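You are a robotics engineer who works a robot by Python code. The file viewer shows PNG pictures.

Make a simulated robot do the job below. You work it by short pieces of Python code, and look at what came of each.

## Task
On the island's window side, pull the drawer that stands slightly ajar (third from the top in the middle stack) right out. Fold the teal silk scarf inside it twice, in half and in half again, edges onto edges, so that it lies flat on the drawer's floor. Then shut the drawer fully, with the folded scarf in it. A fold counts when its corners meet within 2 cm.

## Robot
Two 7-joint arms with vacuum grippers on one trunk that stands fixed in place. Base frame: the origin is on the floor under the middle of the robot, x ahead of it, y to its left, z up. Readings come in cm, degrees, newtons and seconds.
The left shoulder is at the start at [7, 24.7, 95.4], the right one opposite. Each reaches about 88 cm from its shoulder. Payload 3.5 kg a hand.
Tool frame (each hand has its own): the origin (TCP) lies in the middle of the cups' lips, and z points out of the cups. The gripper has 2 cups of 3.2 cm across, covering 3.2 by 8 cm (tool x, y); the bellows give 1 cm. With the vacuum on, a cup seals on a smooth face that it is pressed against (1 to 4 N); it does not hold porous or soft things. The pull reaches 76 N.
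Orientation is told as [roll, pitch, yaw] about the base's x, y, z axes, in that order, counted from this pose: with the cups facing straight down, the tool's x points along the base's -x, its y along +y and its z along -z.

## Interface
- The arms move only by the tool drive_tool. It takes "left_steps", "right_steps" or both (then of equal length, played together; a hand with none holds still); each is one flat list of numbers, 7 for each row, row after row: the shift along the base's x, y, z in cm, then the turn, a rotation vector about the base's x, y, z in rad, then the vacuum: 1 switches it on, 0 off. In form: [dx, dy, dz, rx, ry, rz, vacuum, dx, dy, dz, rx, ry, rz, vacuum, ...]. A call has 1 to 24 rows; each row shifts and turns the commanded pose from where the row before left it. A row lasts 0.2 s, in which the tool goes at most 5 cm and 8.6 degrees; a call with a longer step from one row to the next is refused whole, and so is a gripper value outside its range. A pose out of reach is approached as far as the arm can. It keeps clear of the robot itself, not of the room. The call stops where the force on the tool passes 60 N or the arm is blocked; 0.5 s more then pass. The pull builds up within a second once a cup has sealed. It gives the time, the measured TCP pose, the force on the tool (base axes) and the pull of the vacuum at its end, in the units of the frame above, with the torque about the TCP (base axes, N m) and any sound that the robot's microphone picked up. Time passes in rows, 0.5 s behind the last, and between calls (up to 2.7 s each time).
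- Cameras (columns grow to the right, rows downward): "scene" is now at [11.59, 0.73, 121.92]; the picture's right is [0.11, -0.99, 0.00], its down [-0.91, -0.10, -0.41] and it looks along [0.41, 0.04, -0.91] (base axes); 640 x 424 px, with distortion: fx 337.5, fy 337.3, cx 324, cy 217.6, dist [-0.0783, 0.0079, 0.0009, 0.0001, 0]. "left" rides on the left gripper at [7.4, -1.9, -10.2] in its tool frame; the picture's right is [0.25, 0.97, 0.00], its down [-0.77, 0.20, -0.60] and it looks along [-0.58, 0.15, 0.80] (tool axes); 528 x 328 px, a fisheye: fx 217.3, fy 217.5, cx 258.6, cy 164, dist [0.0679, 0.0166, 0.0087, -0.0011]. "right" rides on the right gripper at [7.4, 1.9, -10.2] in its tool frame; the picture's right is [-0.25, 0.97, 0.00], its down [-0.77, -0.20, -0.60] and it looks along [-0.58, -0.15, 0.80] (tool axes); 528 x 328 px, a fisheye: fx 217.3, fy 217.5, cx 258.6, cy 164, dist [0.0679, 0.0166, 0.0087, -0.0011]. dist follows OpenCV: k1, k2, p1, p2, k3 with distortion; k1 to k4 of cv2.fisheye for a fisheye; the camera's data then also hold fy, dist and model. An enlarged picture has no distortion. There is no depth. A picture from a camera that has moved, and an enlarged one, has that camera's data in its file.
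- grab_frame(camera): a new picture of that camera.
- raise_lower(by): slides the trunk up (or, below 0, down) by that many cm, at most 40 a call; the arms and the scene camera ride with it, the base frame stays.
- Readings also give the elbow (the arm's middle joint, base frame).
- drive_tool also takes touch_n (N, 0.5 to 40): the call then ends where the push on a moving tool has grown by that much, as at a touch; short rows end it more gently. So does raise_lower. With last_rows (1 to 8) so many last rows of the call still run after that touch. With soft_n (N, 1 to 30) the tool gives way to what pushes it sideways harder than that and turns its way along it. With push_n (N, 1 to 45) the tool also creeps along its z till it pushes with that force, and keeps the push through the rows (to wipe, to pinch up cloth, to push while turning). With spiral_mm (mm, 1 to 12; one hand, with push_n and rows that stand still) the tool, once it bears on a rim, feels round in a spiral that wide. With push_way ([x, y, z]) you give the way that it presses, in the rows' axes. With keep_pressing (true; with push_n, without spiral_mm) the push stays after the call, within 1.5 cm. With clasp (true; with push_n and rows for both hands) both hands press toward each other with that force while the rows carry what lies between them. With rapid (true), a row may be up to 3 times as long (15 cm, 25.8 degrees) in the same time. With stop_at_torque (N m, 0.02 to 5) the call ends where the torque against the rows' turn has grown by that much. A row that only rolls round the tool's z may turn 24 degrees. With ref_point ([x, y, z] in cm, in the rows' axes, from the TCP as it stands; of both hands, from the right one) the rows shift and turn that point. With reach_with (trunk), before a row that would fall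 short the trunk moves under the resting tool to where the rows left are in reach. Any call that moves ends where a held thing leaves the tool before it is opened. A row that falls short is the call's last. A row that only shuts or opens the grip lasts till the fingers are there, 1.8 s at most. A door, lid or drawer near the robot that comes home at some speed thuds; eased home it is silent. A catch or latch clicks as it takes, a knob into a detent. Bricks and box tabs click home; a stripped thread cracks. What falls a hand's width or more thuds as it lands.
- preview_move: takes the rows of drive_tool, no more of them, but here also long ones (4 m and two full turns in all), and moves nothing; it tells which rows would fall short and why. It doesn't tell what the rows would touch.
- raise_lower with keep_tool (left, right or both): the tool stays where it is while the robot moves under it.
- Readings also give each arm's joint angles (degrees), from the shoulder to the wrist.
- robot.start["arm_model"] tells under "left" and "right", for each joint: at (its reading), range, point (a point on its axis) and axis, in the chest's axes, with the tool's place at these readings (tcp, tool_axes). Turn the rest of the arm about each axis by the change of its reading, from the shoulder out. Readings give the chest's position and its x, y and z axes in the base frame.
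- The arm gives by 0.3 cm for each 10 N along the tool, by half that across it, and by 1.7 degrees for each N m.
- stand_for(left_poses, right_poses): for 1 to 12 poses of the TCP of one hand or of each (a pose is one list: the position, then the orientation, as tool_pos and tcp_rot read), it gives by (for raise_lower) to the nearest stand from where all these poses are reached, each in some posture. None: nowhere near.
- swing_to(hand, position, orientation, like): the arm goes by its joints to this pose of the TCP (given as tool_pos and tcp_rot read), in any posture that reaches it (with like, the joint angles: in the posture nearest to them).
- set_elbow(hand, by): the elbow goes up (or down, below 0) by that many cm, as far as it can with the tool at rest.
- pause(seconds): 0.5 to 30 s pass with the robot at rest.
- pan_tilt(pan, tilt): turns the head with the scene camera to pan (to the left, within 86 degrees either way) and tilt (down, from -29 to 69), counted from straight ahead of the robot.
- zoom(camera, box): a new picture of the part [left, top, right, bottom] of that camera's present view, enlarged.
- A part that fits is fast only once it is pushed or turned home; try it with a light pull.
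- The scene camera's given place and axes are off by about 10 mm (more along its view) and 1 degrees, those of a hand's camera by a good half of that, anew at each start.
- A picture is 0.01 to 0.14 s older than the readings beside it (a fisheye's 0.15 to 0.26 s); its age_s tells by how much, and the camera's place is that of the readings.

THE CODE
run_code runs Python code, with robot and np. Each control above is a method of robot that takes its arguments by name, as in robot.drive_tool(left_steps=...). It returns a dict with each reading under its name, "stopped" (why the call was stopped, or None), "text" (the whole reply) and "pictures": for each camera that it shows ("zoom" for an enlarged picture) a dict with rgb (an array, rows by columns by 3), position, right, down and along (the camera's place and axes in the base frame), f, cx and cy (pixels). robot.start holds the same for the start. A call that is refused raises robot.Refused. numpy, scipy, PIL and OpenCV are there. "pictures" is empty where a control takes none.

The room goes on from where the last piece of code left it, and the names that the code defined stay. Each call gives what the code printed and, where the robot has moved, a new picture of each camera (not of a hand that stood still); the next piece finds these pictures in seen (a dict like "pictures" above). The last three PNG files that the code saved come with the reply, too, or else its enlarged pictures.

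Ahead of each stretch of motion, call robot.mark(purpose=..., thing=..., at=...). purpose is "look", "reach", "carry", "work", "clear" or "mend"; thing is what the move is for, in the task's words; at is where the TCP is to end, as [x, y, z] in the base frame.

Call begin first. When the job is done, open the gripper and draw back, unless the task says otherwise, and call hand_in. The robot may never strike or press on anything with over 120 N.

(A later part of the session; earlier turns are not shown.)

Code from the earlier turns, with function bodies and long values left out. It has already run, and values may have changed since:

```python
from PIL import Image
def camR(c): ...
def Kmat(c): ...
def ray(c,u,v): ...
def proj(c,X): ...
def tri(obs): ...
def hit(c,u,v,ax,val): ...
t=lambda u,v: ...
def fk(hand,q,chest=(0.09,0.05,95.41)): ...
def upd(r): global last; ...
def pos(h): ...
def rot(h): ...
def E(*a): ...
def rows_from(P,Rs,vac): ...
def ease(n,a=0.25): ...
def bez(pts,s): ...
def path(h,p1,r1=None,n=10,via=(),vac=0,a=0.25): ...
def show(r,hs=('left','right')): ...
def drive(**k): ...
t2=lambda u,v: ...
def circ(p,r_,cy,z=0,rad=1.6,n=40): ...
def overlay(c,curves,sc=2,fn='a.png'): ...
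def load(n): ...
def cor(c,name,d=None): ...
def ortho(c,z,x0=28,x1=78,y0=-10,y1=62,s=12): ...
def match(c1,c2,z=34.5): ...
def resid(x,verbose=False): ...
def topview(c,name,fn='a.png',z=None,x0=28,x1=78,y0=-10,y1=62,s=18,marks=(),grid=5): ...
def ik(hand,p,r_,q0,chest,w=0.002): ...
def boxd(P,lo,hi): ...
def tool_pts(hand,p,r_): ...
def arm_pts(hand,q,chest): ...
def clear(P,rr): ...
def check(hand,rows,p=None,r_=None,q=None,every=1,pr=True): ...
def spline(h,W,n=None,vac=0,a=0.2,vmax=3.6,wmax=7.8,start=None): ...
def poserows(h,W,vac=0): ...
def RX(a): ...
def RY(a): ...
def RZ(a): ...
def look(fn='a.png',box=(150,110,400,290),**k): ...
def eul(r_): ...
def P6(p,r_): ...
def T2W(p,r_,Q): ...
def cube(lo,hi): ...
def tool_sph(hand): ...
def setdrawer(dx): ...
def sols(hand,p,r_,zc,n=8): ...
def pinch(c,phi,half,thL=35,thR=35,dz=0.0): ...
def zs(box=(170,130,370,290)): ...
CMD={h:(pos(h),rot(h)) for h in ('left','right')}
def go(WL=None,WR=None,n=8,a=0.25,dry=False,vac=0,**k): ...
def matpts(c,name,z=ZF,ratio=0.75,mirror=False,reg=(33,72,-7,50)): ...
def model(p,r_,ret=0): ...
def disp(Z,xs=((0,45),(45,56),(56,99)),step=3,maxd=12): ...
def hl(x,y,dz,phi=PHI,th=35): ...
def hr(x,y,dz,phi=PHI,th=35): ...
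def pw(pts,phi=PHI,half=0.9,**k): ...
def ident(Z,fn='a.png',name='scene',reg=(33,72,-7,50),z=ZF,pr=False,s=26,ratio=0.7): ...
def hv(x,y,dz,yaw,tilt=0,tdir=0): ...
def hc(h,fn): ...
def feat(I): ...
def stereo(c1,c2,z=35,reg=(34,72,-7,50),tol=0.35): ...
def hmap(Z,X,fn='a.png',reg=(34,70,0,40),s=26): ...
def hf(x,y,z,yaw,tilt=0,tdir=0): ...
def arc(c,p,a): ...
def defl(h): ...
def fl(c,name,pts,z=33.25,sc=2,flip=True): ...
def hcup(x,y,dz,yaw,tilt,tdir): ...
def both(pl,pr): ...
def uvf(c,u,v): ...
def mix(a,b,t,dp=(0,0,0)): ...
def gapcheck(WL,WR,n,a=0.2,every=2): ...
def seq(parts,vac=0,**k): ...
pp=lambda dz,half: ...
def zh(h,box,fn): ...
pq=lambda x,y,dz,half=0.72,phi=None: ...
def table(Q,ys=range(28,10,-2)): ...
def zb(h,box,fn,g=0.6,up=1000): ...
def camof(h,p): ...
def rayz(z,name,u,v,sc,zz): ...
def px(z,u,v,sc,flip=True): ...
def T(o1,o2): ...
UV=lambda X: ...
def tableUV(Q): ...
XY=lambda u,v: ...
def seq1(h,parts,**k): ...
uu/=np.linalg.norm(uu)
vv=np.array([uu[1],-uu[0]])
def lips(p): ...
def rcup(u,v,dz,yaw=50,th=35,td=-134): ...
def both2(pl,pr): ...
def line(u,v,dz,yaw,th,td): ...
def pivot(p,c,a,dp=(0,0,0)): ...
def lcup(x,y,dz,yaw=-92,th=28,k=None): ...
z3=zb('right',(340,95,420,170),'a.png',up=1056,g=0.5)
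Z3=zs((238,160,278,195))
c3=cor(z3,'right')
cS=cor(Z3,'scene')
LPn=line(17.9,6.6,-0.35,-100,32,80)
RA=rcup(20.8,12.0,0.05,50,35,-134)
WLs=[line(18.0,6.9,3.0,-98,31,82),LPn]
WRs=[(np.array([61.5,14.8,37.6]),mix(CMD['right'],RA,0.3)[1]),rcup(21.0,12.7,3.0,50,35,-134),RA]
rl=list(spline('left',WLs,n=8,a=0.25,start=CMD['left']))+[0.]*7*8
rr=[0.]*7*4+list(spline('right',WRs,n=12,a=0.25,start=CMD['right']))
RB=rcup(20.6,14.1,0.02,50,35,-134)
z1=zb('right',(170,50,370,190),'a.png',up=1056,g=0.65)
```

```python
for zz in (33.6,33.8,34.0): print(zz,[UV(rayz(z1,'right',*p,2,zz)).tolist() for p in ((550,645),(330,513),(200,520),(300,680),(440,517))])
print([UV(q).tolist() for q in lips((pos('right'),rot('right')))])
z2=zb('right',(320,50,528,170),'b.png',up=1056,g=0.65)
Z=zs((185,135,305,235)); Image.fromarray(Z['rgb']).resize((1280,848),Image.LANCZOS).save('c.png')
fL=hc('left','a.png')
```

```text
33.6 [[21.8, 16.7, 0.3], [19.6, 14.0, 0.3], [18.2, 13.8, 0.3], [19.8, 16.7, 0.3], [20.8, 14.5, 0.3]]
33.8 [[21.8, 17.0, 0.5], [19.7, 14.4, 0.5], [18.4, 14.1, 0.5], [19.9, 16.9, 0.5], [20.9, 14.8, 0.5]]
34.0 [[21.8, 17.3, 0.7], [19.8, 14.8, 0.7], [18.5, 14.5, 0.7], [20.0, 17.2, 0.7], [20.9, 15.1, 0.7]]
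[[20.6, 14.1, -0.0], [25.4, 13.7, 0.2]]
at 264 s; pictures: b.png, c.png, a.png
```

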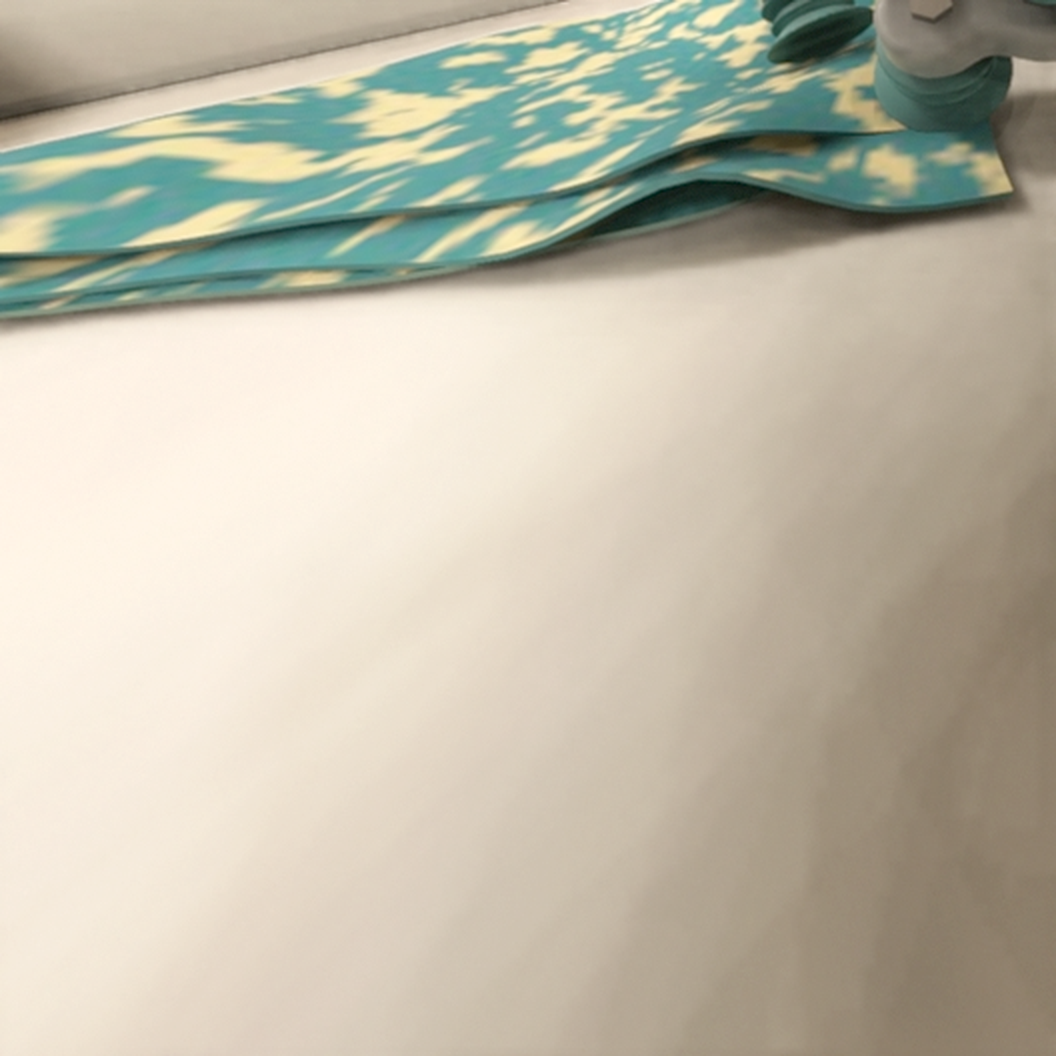

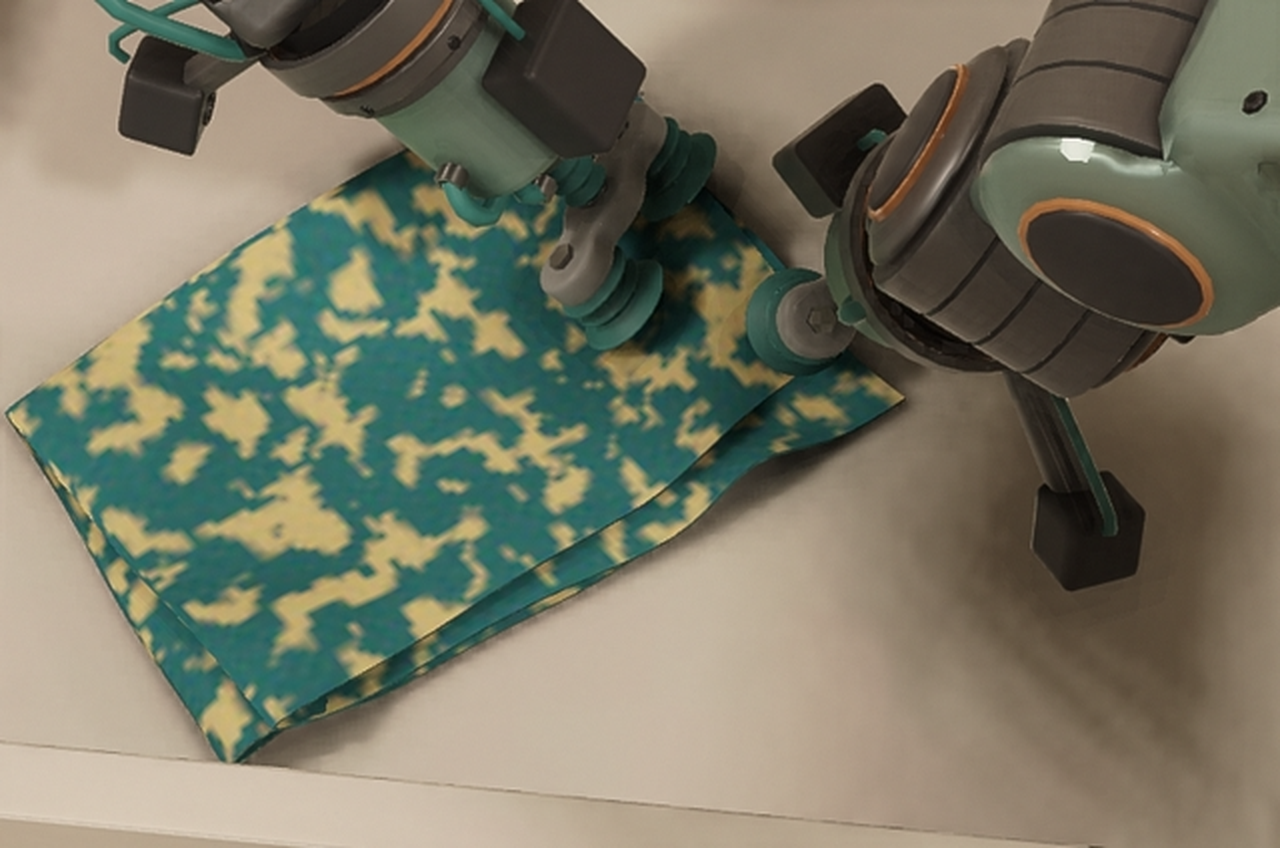

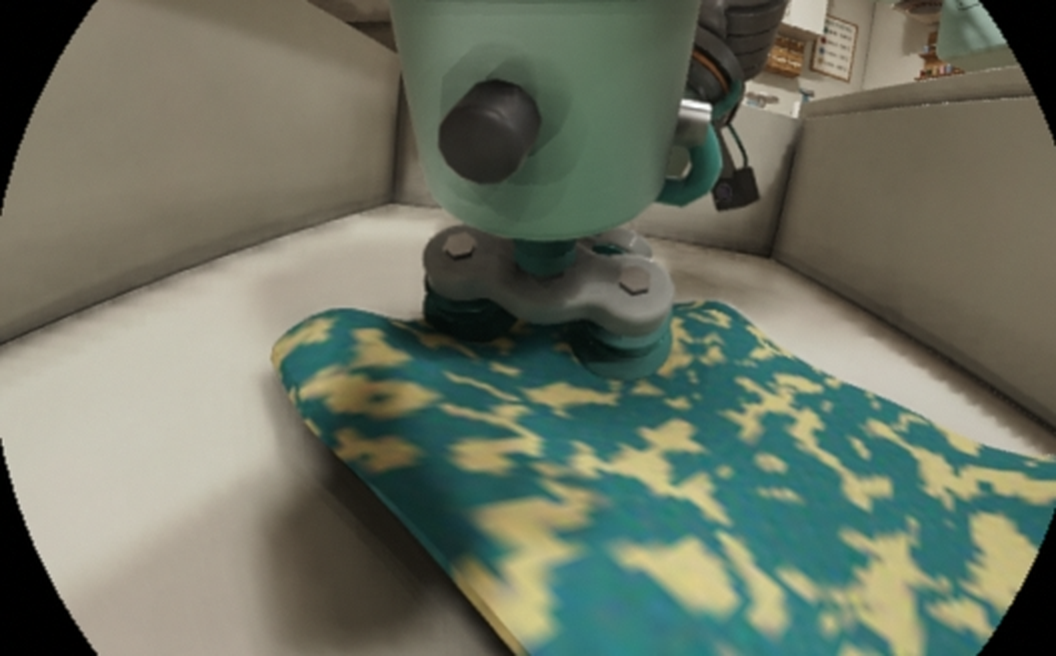

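```python
z3=zb('right',(335,55,425,125),'a.png',up=1056,g=0.45)
for p in ((300,297),(400,280),(500,262),(600,237),(700,215),(760,200)):
    print(p,[UV(rayz(z2,'right',*p,2,zz)).tolist() for zz in (33.35,33.6)])
z4=zb('left',(290,50,420,200),'b.png',up=1056,g=0.5)
```

```text
(300, 297) [[9.9, 16.1, 0.1], [10.4, 16.5, 0.3]]
(400, 280) [[11.4, 16.1, 0.1], [11.9, 16.5, 0.3]]
(500, 262) [[13.0, 16.1, 0.1], [13.4, 16.4, 0.3]]
(600, 237) [[14.4, 15.8, 0.1], [14.8, 16.2, 0.3]]
(700, 215) [[16.0, 15.6, 0.1], [16.3, 16.0, 0.3]]
(760, 200) [[17.0, 15.4, 0.1], [17.3, 15.8, 0.3]]
at 264 s; pictures: a.png, b.png
```

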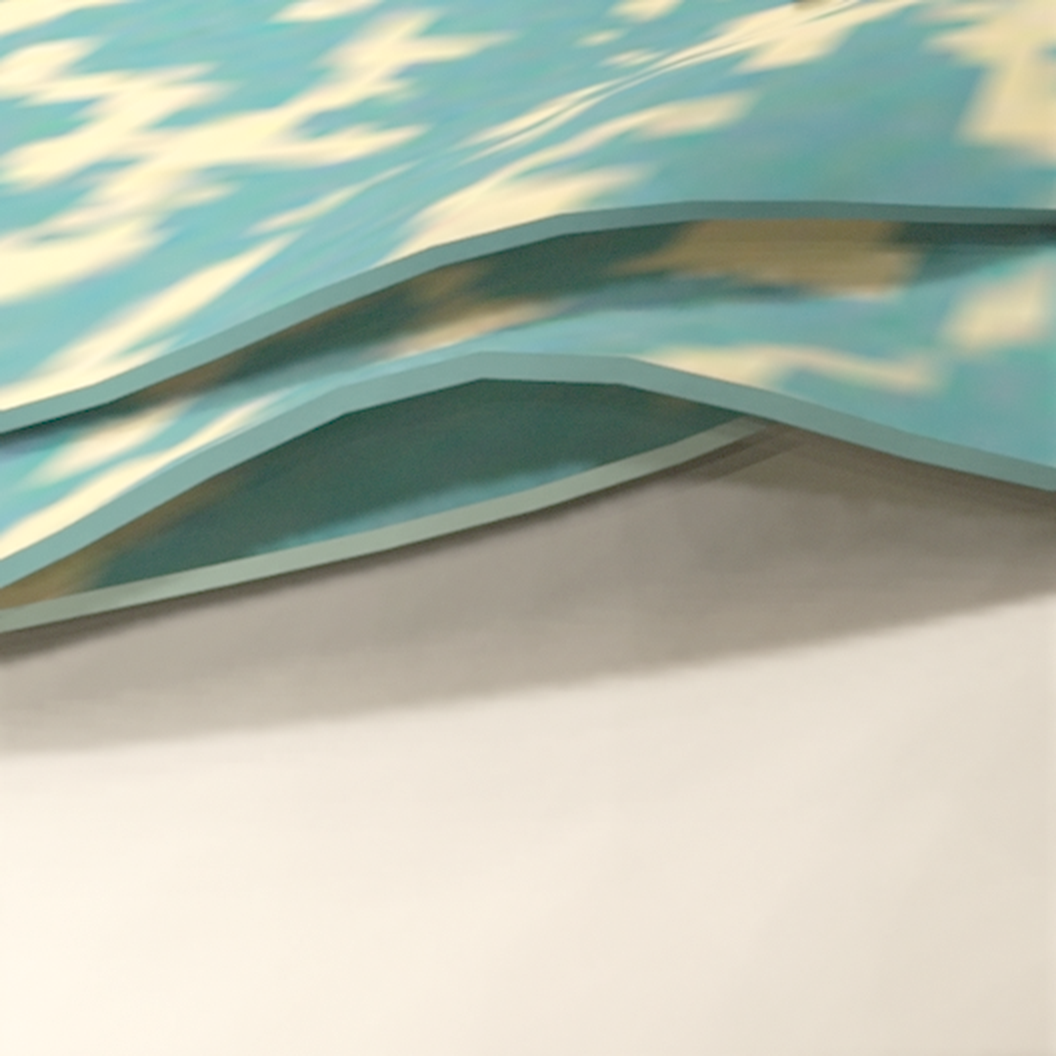

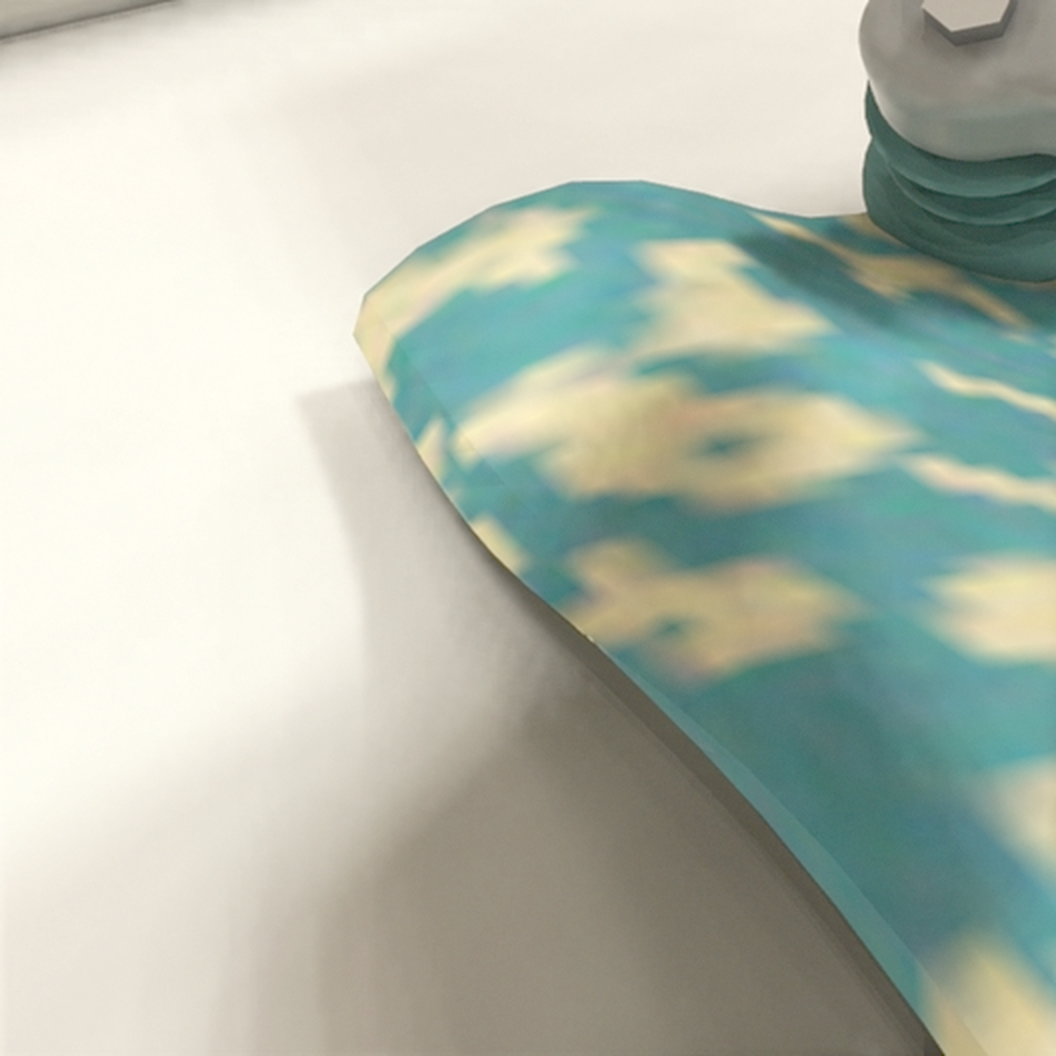

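```python
def cupat(u,v,dz,yaw,th,td,pick):
    p=hv(0,0,dz,yaw,th,td); l=max(lips(p),key=lambda q:q[:2]@pick); return (p[0]+np.r_[XY(u,v)-l[:2],0],p[1])
LY0=cupat(21.55,13.3,-0.4,-55,28,130,vv); LY1=cupat(21.55,11.2,-0.4,-55,28,130,vv); print([UV(q).tolist() for q in lips(LY0)])
LX=cupat(19.8,0.2,0,-47,30,134,vv)
for yaw,th,td,u,pk in ((46,25,-134,14,uu),(46,30,-134,14.5,uu),(70,33,-135,11,-uu),(65,35,-140,10,-uu),(55,28,-130,9.5,-uu)):
    p=cupat(u,15.6,-0.5,yaw,th,td,pk); print(yaw,th,[UV(q).tolist() for q in lips(p)]); both2(LY0,p)
both2(LX,p); both2(cupat(19.8,0.2,3,-47,30,134,vv),p)
```

```text
[[22.2, 8.6, -0.1], [21.5, 13.3, -0.3]]
46 25 [[9.2, 15.8, -0.4], [14.0, 15.6, -0.4]]
l [58.5 19.1 33.8] e0.0 q2 37 q7 -100 (7.9, 'h2', 13) | r [48.  25.3 33.6] e0.0 q2 -23 q7 -86 (1.8, 'front', 9) | gap -0.7 (np.int64(9), np.int64(11))
46 30 [[9.7, 15.8, -0.4], [14.5, 15.6, -0.4]]
l [58.5 19.1 33.8] e0.0 q2 37 q7 -100 (7.9, 'h2', 13) | r [48.3 24.9 33.7] e0.0 q2 -23 q7 -63 (1.7, 'front', 9) | gap 0.1 (np.int64(9), np.int64(11))
70 33 [[11.0, 15.6, -0.4], [15.3, 13.8, 0.7]]
l [58.5 19.1 33.8] e0.0 q2 37 q7 -100 (7.9, 'h2', 13) | r [49.7 24.8 34.3] e0.0 q2 -23 q7 -83 (3.5, 'front', 16) | gap 0.1 (np.int64(9), np.int64(11))
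65 35 [[10.0, 15.6, -0.4], [14.5, 14.2, 0.8]]
l [58.5 19.1 33.8] e0.0 q2 37 q7 -100 (7.9, 'h2', 13) | r [49.  25.2 34.4] e0.0 q2 -23 q7 -80 (1.7, 'front', 17) | gap 0.4 (np.int64(9), np.int64(11))
55 28 [[9.5, 15.6, -0.4], [14.2, 14.7, -0.2]]
l [58.5 19.1 33.8] e0.0 q2 37 q7 -100 (7.9, 'h2', 13) | r [48.5 25.6 33.7] e0.0 q2 -23 q7 -81 (3.0, 'front', 9) | gap -0.6 (np.int64(9), np.int64(11))
l [66.5 29.8 34.2] e0.0 q2 38 q7 -105 (2.1, 'cab', 17) | r [48.5 25.6 33.7] e0.0 q2 -23 q7 -81 (3.0, 'front', 9) | gap 10.6 (np.int64(9), np.int64(11))
l [66.5 29.8 37.2] e0.0 q2 40 q7 -103 (1.9, 'cab', 7) | r [48.5 25.6 33.7] e0.0 q2 -23 q7 -81 (3.0, 'front', 9) | gap 10.4 (np.int64(9), np.int64(11))
at 264 s; pictures: none, as the robot has not moved
```

```python
for ly,lt,ld in ((-100,30,128),(-100,28,115),(-90,28,120)):
    LY0=cupat(21.55,13.0,-0.4,ly,lt,ld,-uu); LY1=cupat(21.55,10.8,-0.4,ly,lt,ld,-uu); print('L',ly,lt,ld,[UV(q).tolist() for q in lips(LY0)])
    for yaw,th,td,u,pk in ((50,30,-132,14.5,uu),(70,33,-135,11,-uu),(62,36,-132,10.5,-uu)):
        p=cupat(u,15.6,-0.5,yaw,th,td,pk); print('  ',yaw,th,[UV(q).tolist() for q in lips(p)],end=' '); both2(LY0,p)
    both2(LY1,p); both2(cupat(19.5,0.2,0,ly,lt,ld,-uu),p)
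```

```text
L -100 30 128 [[25.0, 10.1, 1.5], [21.5, 13.0, -0.3]]
   50 30 [[9.7, 16.1, -0.4], [14.5, 15.6, -0.3]] l [58.9 17.7 34.7] e0.0 q2 34 q7 -139 (7.6, 'h2', 14) | r [48.2 24.8 33.7] e0.0 q2 -23 q7 -64 (2.0, 'front', 9) | gap 2.6 (np.int64(6), np.int64(11))
   70 33 [[11.0, 15.6, -0.4], [15.3, 13.8, 0.7]] l [58.9 17.7 34.7] e0.0 q2 34 q7 -139 (7.6, 'h2', 14) | r [49.7 24.8 34.3] e0.0 q2 -23 q7 -83 (3.5, 'front', 16) | gap 2.4 (np.int64(12), np.int64(12))
   62 36 [[10.5, 15.6, -0.4], [15.1, 14.3, 0.3]] l [58.9 17.7 34.7] e0.0 q2 34 q7 -139 (7.6, 'h2', 14) | r [49.2 24.9 34.2] e0.0 q2 -23 q7 -70 (2.8, 'front', 15) | gap 2.6 (np.int64(6), np.int64(11))
l [60.5 19.2 34.7] e0.0 q2 34 q7 -141 (6.3, 'h2', 14) | r [49.2 24.9 34.2] e0.0 q2 -23 q7 -70 (2.8, 'front', 15) | gap 4.0 (np.int64(12), np.int64(1))
l [66.7 28.  35.1] e0.0 q2 34 q7 -147 (1.1, 'cab', 17) | r [49.2 24.9 34.2] e0.0 q2 -23 q7 -70 (2.8, 'front', 15) | gap 11.6 (np.int64(1), np.int64(1))
L -100 28 115 [[25.1, 10.1, 1.0], [21.5, 13.0, -0.3]]
   50 30 [[9.7, 16.1, -0.4], [14.5, 15.6, -0.3]] l [58.7 17.4 34.4] e0.0 q2 32 q7 -138 (5.9, 'h2', 14) | r [48.2 24.8 33.7] e0.0 q2 -23 q7 -64 (2.0, 'front', 9) | gap 3.7 (np.int64(6), np.int64(11))
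   70 33 [[11.0, 15.6, -0.4], [15.3, 13.8, 0.7]] l [58.7 17.4 34.4] e0.0 q2 32 q7 -138 (5.9, 'h2', 14) | r [49.7 24.8 34.3] e0.0 q2 -23 q7 -83 (3.5, 'front', 16) | gap 2.9 (np.int64(12), np.int64(12))
   62 36 [[10.5, 15.6, -0.4], [15.1, 14.3, 0.3]] l [58.7 17.4 34.4] e0.0 q2 32 q7 -138 (5.9, 'h2', 14) | r [49.2 24.9 34.2] e0.0 q2 -23 q7 -70 (2.8, 'front', 15) | gap 3.5 (np.int64(12), np.int64(12))
l [60.3 19.  34.4] e0.0 q2 32 q7 -139 (4.6, 'h2', 14) | r [49.2 24.9 34.2] e0.0 q2 -23 q7 -70 (2.8, 'front', 15) | gap 4.4 (np.int64(12), np.int64(1))
l [66.5 27.8 34.8] e0.0 q2 30 q7 -146 (-0.8, 'cab', 17) | r [49.2 24.9 34.2] e0.0 q2 -23 q7 -70 (2.8, 'front', 15) | gap 11.5 (np.int64(1), np.int64(1))
L -90 28 120 [[24.6, 9.5, 0.8], [21.5, 13.0, -0.3]]
   50 30 [[9.7, 16.1, -0.4], [14.5, 15.6, -0.3]] l [58.9 17.9 34.3] e0.0 q2 34 q7 -130 (6.4, 'h2', 14) | r [48.2 24.8 33.7] e0.0 q2 -23 q7 -64 (2.0, 'front', 9) | gap 3.3 (np.int64(6), np.int64(11))
   70 33 [[11.0, 15.6, -0.4], [15.3, 13.8, 0.7]] l [58.9 17.9 34.3] e0.0 q2 34 q7 -130 (6.4, 'h2', 14) | r [49.7 24.8 34.3] e0.0 q2 -23 q7 -83 (3.5, 'front', 16) | gap 2.7 (np.int64(12), np.int64(12))
   62 36 [[10.5, 15.6, -0.4], [15.1, 14.3, 0.3]] l [58.9 17.9 34.3] e0.0 q2 34 q7 -130 (6.4, 'h2', 14) | r [49.2 24.9 34.2] e0.0 q2 -23 q7 -70 (2.8, 'front', 15) | gap 3.3 (np.int64(12), np.int64(12))
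l [60.4 19.4 34.3] e0.0 q2 33 q7 -131 (5.1, 'h2', 14) | r [49.2 24.9 34.2] e0.0 q2 -23 q7 -70 (2.8, 'front', 15) | gap 4.3 (np.int64(12), np.int64(1))
l [66.7 28.2 34.7] e0.0 q2 32 q7 -139 (-0.3, 'cab', 17) | r [49.2 24.9 34.2] e0.0 q2 -23 q7 -70 (2.8, 'front', 15) | gap 11.5 (np.int64(1), np.int64(1))
at 264 s; pictures: none, as the robot has not moved
```

```python
RH=cupat(11.0,15.5,-0.55,66,35,-134,-uu); print([UV(q).tolist() for q in lips(RH)])
LH=cupat(21.8,13.0,1.6,-100,30,132,-uu); both2(LH,RH)
WRs=[(RB[0]+np.r_[0.3*vv,2.2],RB[1]),cupat(15,16.3,3.0,58,35,-134,-uu),(RH[0]+[0,0,2.2],RH[1]),RH]
WLs=[(LPn[0]+[0,-0.3,2.2],LPn[1]),mix(LPn,LH,0.55,(0,0,2.0)),LH]
gapcheck([LPn],WRs,12,every=3)
sv=CMD['right']; CMD['right']=RH; gapcheck(WLs,[RH],11,every=3); CMD['right']=sv
```

```text
[[11.0, 15.5, -0.4], [15.5, 14.0, 0.5]]
l [59.1 17.6 36.7] e0.0 q2 35 q7 -138 (7.2, 'h2', 15) | r [49.7 24.7 34.2] e0.0 q2 -23 q7 -75 (3.1, 'front', 15) | gap 2.6 (np.int64(12), np.int64(12))
3 [57.7 24.7 33.9] [56.7 18.1 36.8] gap 4.4 (2.7, 'h2', 13) (10.2, 'front', 9) err 0.0 0.0
6 [57.7 24.7 33.9] [52.4 20.5 37.6] gap 5.0 (2.7, 'h2', 13) (6.0, 'front', 17) err 0.0 0.0
9 [57.7 24.7 33.9] [49.8 24.6 36.7] gap 3.1 (2.7, 'h2', 13) (3.3, 'front', 17) err 0.0 0.0
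12 [57.7 24.7 33.9] [49.7 24.7 34.2] gap 2.1 (2.7, 'h2', 13) (3.1, 'front', 15) err 0.0 0.0
every row is in reach
3 [57.7 24.2 36.4] [49.7 24.7 34.2] gap 2.1 (1.7, 'h2', 14) (3.1, 'front', 15) err 0.0 0.0
6 [58.4 21.3 37.4] [49.7 24.7 34.2] gap 2.4 (3.8, 'h2', 16) (3.1, 'front', 15) err 0.0 0.0
9 [58.9 18.5 37.1] [49.7 24.7 34.2] gap 3.0 (6.4, 'h2', 15) (3.1, 'front', 15) err 0.0 0.0
11 [59.1 17.6 36.7] [49.7 24.7 34.2] gap 2.6 (7.2, 'h2', 15) (3.1, 'front', 15) err 0.0 0.0
every row is in reach
at 264 s; pictures: scene
```

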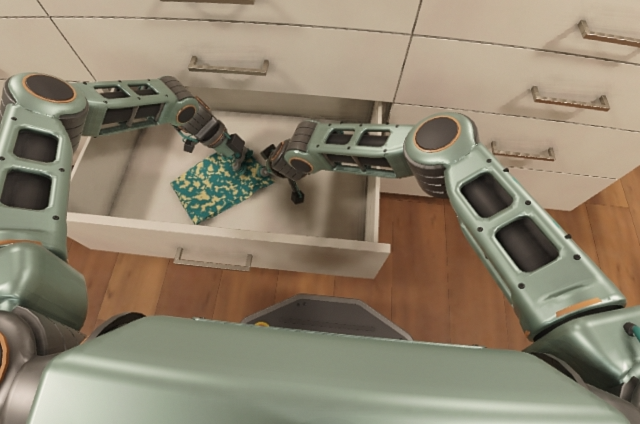

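```python
robot.mark(purpose='work',thing='teal silk scarf (bring the protruding corner back onto the others)',at=list(LH[0]))
rr=list(spline('right',WRs,n=13,a=0.25,start=CMD['right']))+[0.]*7*11
rl=[0.]*7*13+list(spline('left',WLs,n=11,a=0.25,start=CMD['left']))
r=drive(left_steps=rl,right_steps=rr); CMD['left']=LH; CMD['right']=RH
fL=hc('left','a.png'); fR=hc('right','b.png')
Z=zs((185,135,305,235)); Image.fromarray(Z['rgb']).resize((1280,848),Image.LANCZOS).save('c.png')
```

```text
t 269.1 stopped None chest [0.1, 0.06, 80.33] []
  left [58.95, 17.38, 36.59] [24.5, -18.2, -104.0] F [-0.6, 0.0, 0.0] T [0.01, 0.01, 0.03] pull 0.0 q [83.9, 35.6, 56.4, 89.3, 22.7, 6.5, -139.3] el [37.09, 43.48, 75.5]
  right [49.78, 24.51, 34.24] [-13.4, -32.9, 69.7] F [0.5, 0.9, 2.8] T [-0.04, 0.07, 0.0] pull 0.0 q [71.7, -20.9, 60.5, 59.2, 32.3, 23.8, -79.3] el [37.25, -9.74, 68.9]
at 269 s; pictures: scene, right, left, a.png, b.png, c.png
```

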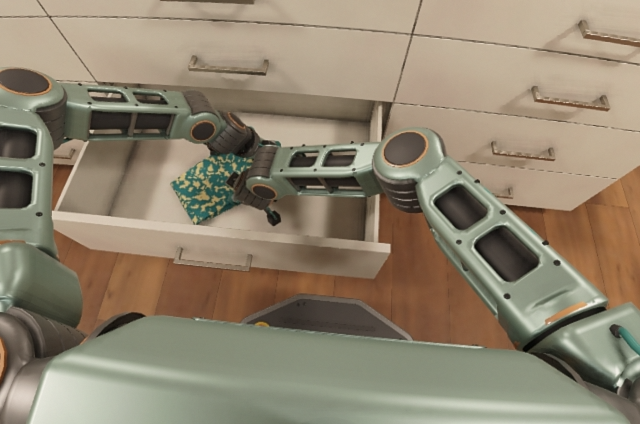

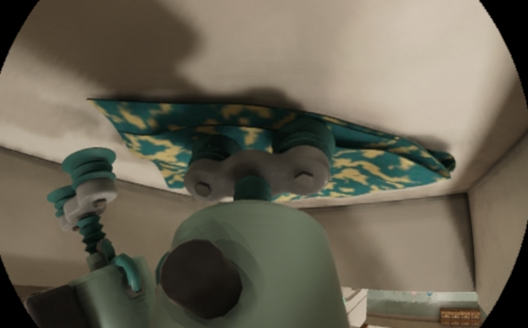

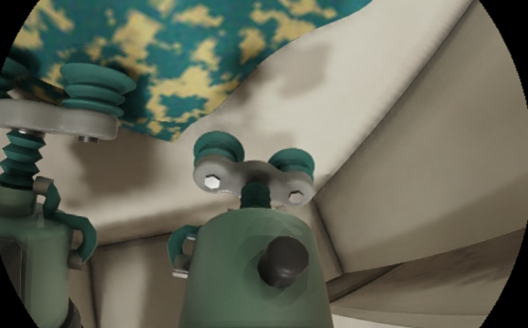

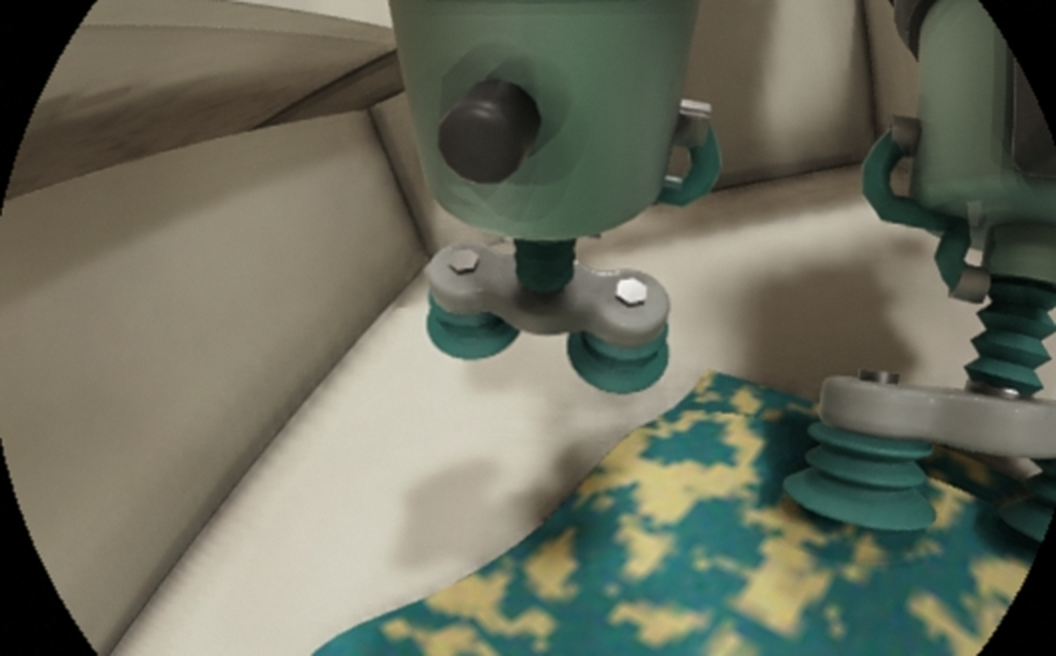

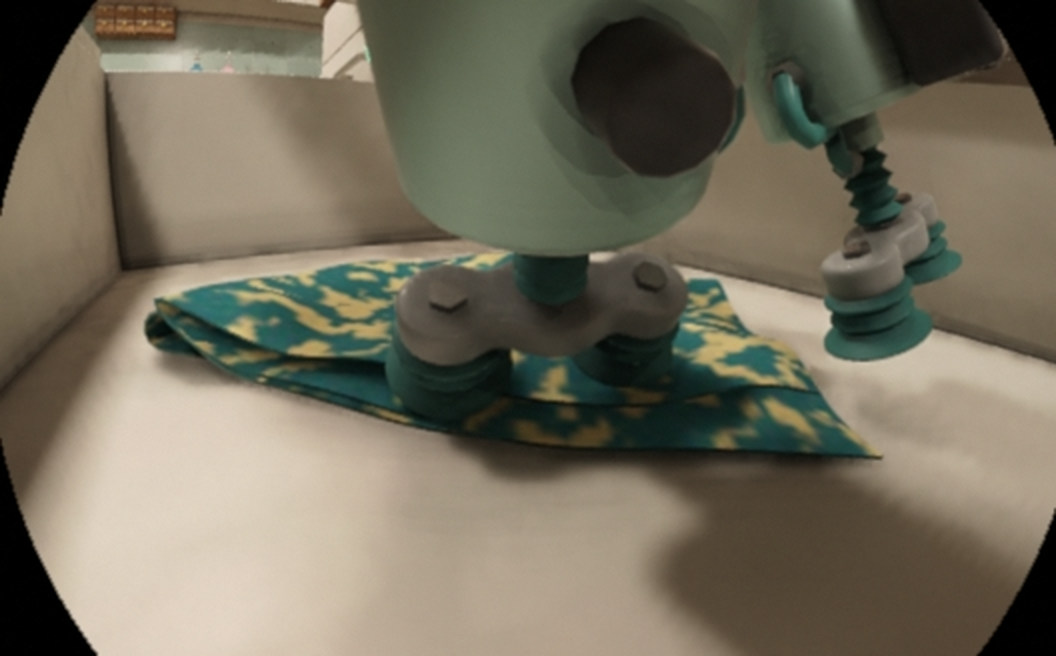

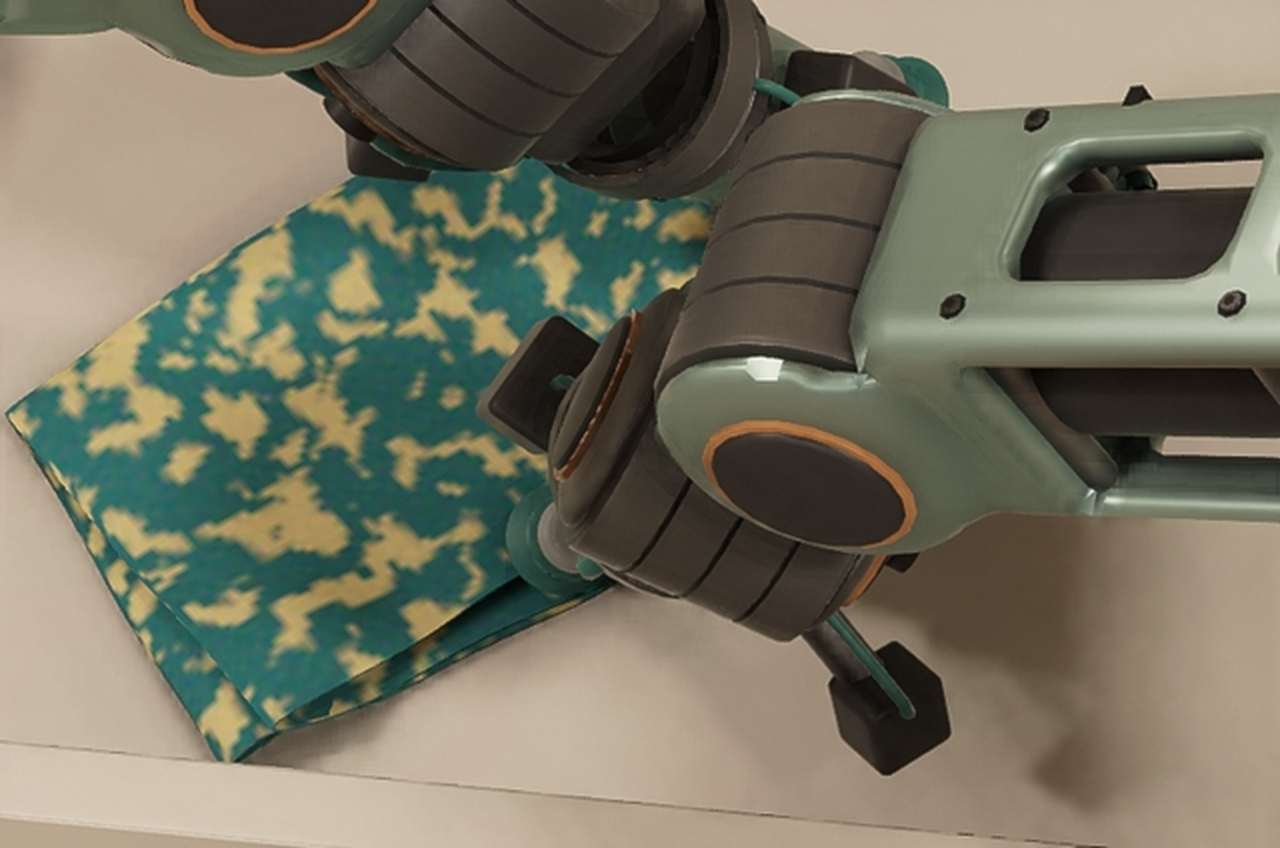

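```python
z1=zb('right',(70,80,190,190),'a.png',up=1056,g=0.6); z2=zb('left',(140,60,260,165),'b.png',up=1056,g=0.6)
```

```text
at 269 s; pictures: a.png, b.png
```

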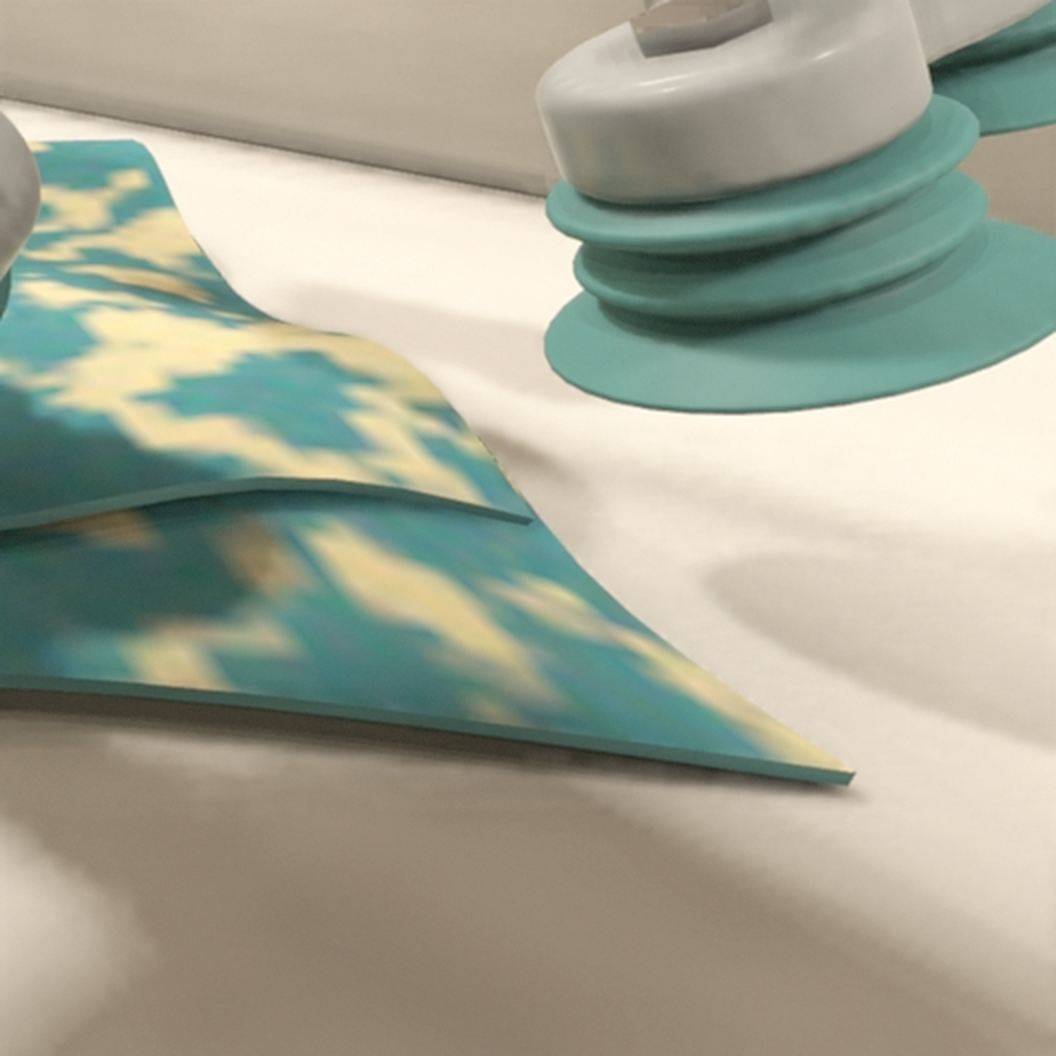

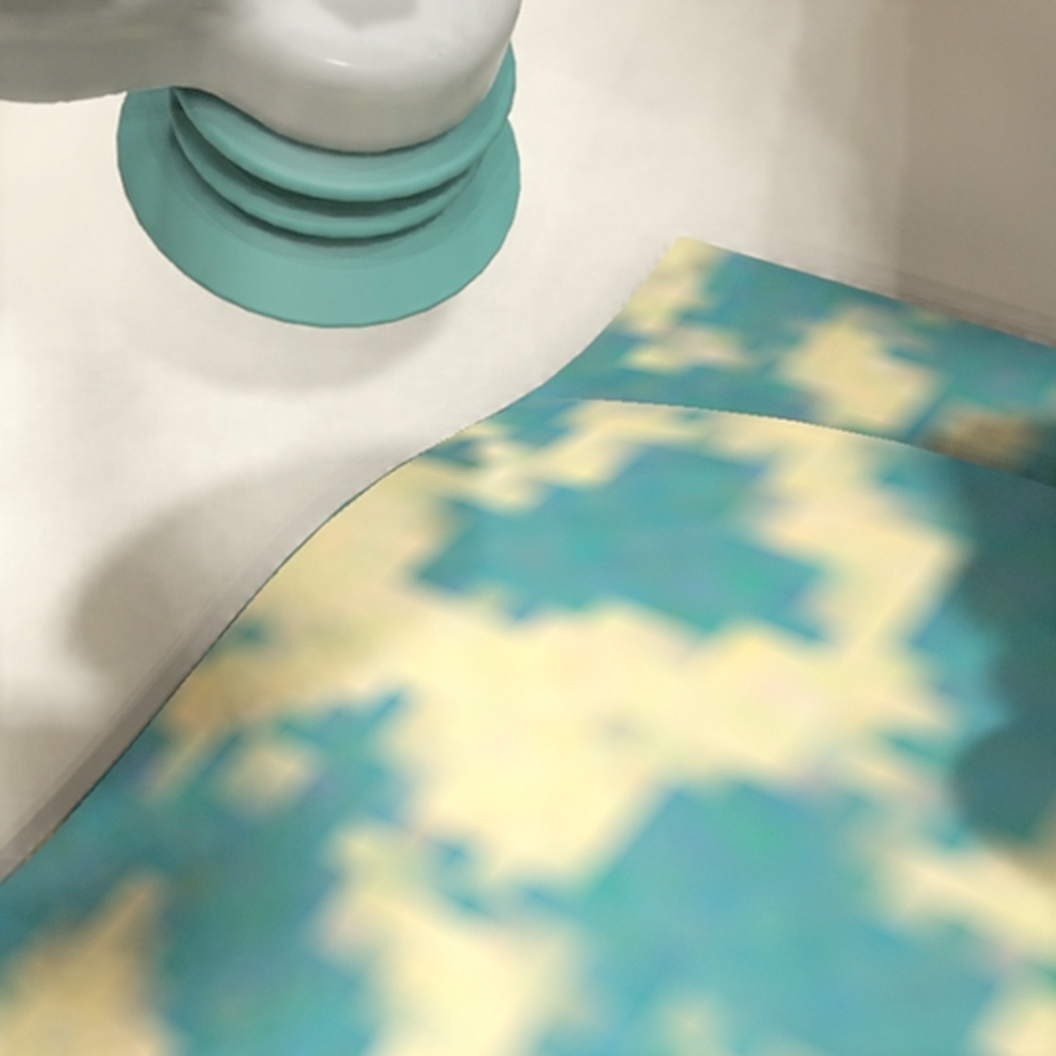

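```python
c1=cor(z1,'right'); c2=cor(z2,'left')
for nm,a,b in (('BR',(853,773),(682,236)),('TR',(531,517),(535,399)),('edge hump',(400,355),(330,520))):
    X,e=T((c1,*px(z1,*a,2)),(c2,*px(z2,*b,2))); print(nm,X.round(2),UV(X),round(e,2))
print([UV(q).tolist() for q in lips((pos('left'),rot('left')))])
```

```text
BR [54.07 16.36 33.38] [22.2 16.1  0.1] 0.02
TR [55.54 18.75 33.85] [21.5 13.4  0.6] 0.04
edge hump [57.03 20.45 34.52] [21.3 11.1  1.2] 0.06
[[25.2, 10.4, 3.4], [21.8, 13.3, 1.5]]
at 269 s; pictures: none, as the robot has not moved
```

```python
for ly,lt,ld in ((-100,32,140),(-90,32,142),(-80,32,145),(-100,35,145)):
    print(ly,lt,ld)
    for v,dz in ((-0.3,3.2),(-0.3,1.0),(3.5,-0.3)):
        both2(cupat(19.6,v,dz,ly,lt,ld,-uu),RH)
z3=zb('right',(155,150,205,200),'a.png',up=1056,g=0.6)
Z=zs((205,135,265,175)); Image.fromarray(Z['rgb']).resize((1280,848),Image.LANCZOS).save('c.png')
z4=zb('left',(230,0,420,80),'b.png',up=1056,g=0.6)
```

```text
-100 32 140
l [67.2 28.5 38.5] e0.0 q2 38 q7 -148 (1.5, 'h2', 16) | r [49.7 24.7 34.2] e0.0 q2 -21 q7 -79 (3.2, 'front', 16) | gap 11.9 (np.int64(11), np.int64(11))
l [67.2 28.5 36.3] e0.0 q2 37 q7 -149 (2.4, 'cab', 7) | r [49.7 24.7 34.2] e0.0 q2 -21 q7 -79 (3.2, 'front', 16) | gap 11.6 (np.int64(11), np.int64(1))
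l [64.5 25.9 35. ] e0.0 q2 38 q7 -147 (4.9, 'h2', 14) | r [49.7 24.7 34.2] e0.0 q2 -21 q7 -79 (3.2, 'front', 16) | gap 7.8 (np.int64(12), np.int64(1))
-90 32 142
l [67.3 29.  38.4] e0.0 q2 39 q7 -140 (1.7, 'cab', 6) | r [49.7 24.7 34.2] e0.0 q2 -21 q7 -79 (3.2, 'front', 16) | gap 12.1 (np.int64(1), np.int64(1))
l [67.3 29.  36.2] e0.0 q2 38 q7 -141 (2.5, 'cab', 17) | r [49.7 24.7 34.2] e0.0 q2 -21 q7 -79 (3.2, 'front', 16) | gap 11.6 (np.int64(12), np.int64(1))
l [64.6 26.3 34.9] e0.0 q2 39 q7 -139 (5.1, 'h2', 14) | r [49.7 24.7 34.2] e0.0 q2 -21 q7 -79 (3.2, 'front', 16) | gap 7.7 (np.int64(12), np.int64(1))
-80 32 145
l [67.3 29.4 38.3] e0.0 q2 40 q7 -132 (1.9, 'cab', 6) | r [49.7 24.7 34.2] e0.0 q2 -21 q7 -79 (3.2, 'front', 16) | gap 12.1 (np.int64(1), np.int64(1))
l [67.3 29.4 36.1] e0.0 q2 39 q7 -133 (2.8, 'cab', 7) | r [49.7 24.7 34.2] e0.0 q2 -21 q7 -79 (3.2, 'front', 16) | gap 11.5 (np.int64(12), np.int64(1))
l [64.6 26.8 34.8] e0.0 q2 40 q7 -131 (5.3, 'h2', 14) | r [49.7 24.7 34.2] e0.0 q2 -21 q7 -79 (3.2, 'front', 16) | gap 7.5 (np.int64(12), np.int64(1))
-100 35 145
l [67.2 28.7 38.8] e0.0 q2 40 q7 -149 (2.4, 'cab', 6) | r [49.7 24.7 34.2] e0.0 q2 -21 q7 -79 (3.2, 'front', 16) | gap 11.4 (np.int64(11), np.int64(11))
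l [67.2 28.7 36.6] e0.0 q2 39 q7 -150 (3.5, 'cab', 7) | r [49.7 24.7 34.2] e0.0 q2 -21 q7 -79 (3.2, 'front', 16) | gap 10.9 (np.int64(6), np.int64(11))
l [64.4 26.  35.3] e0.0 q2 39 q7 -149 (6.2, 'h2', 15) | r [49.7 24.7 34.2] e0.0 q2 -21 q7 -79 (3.2, 'front', 16) | gap 7.0 (np.int64(6), np.int64(11))
at 269 s; pictures: a.png, c.png, b.png
```

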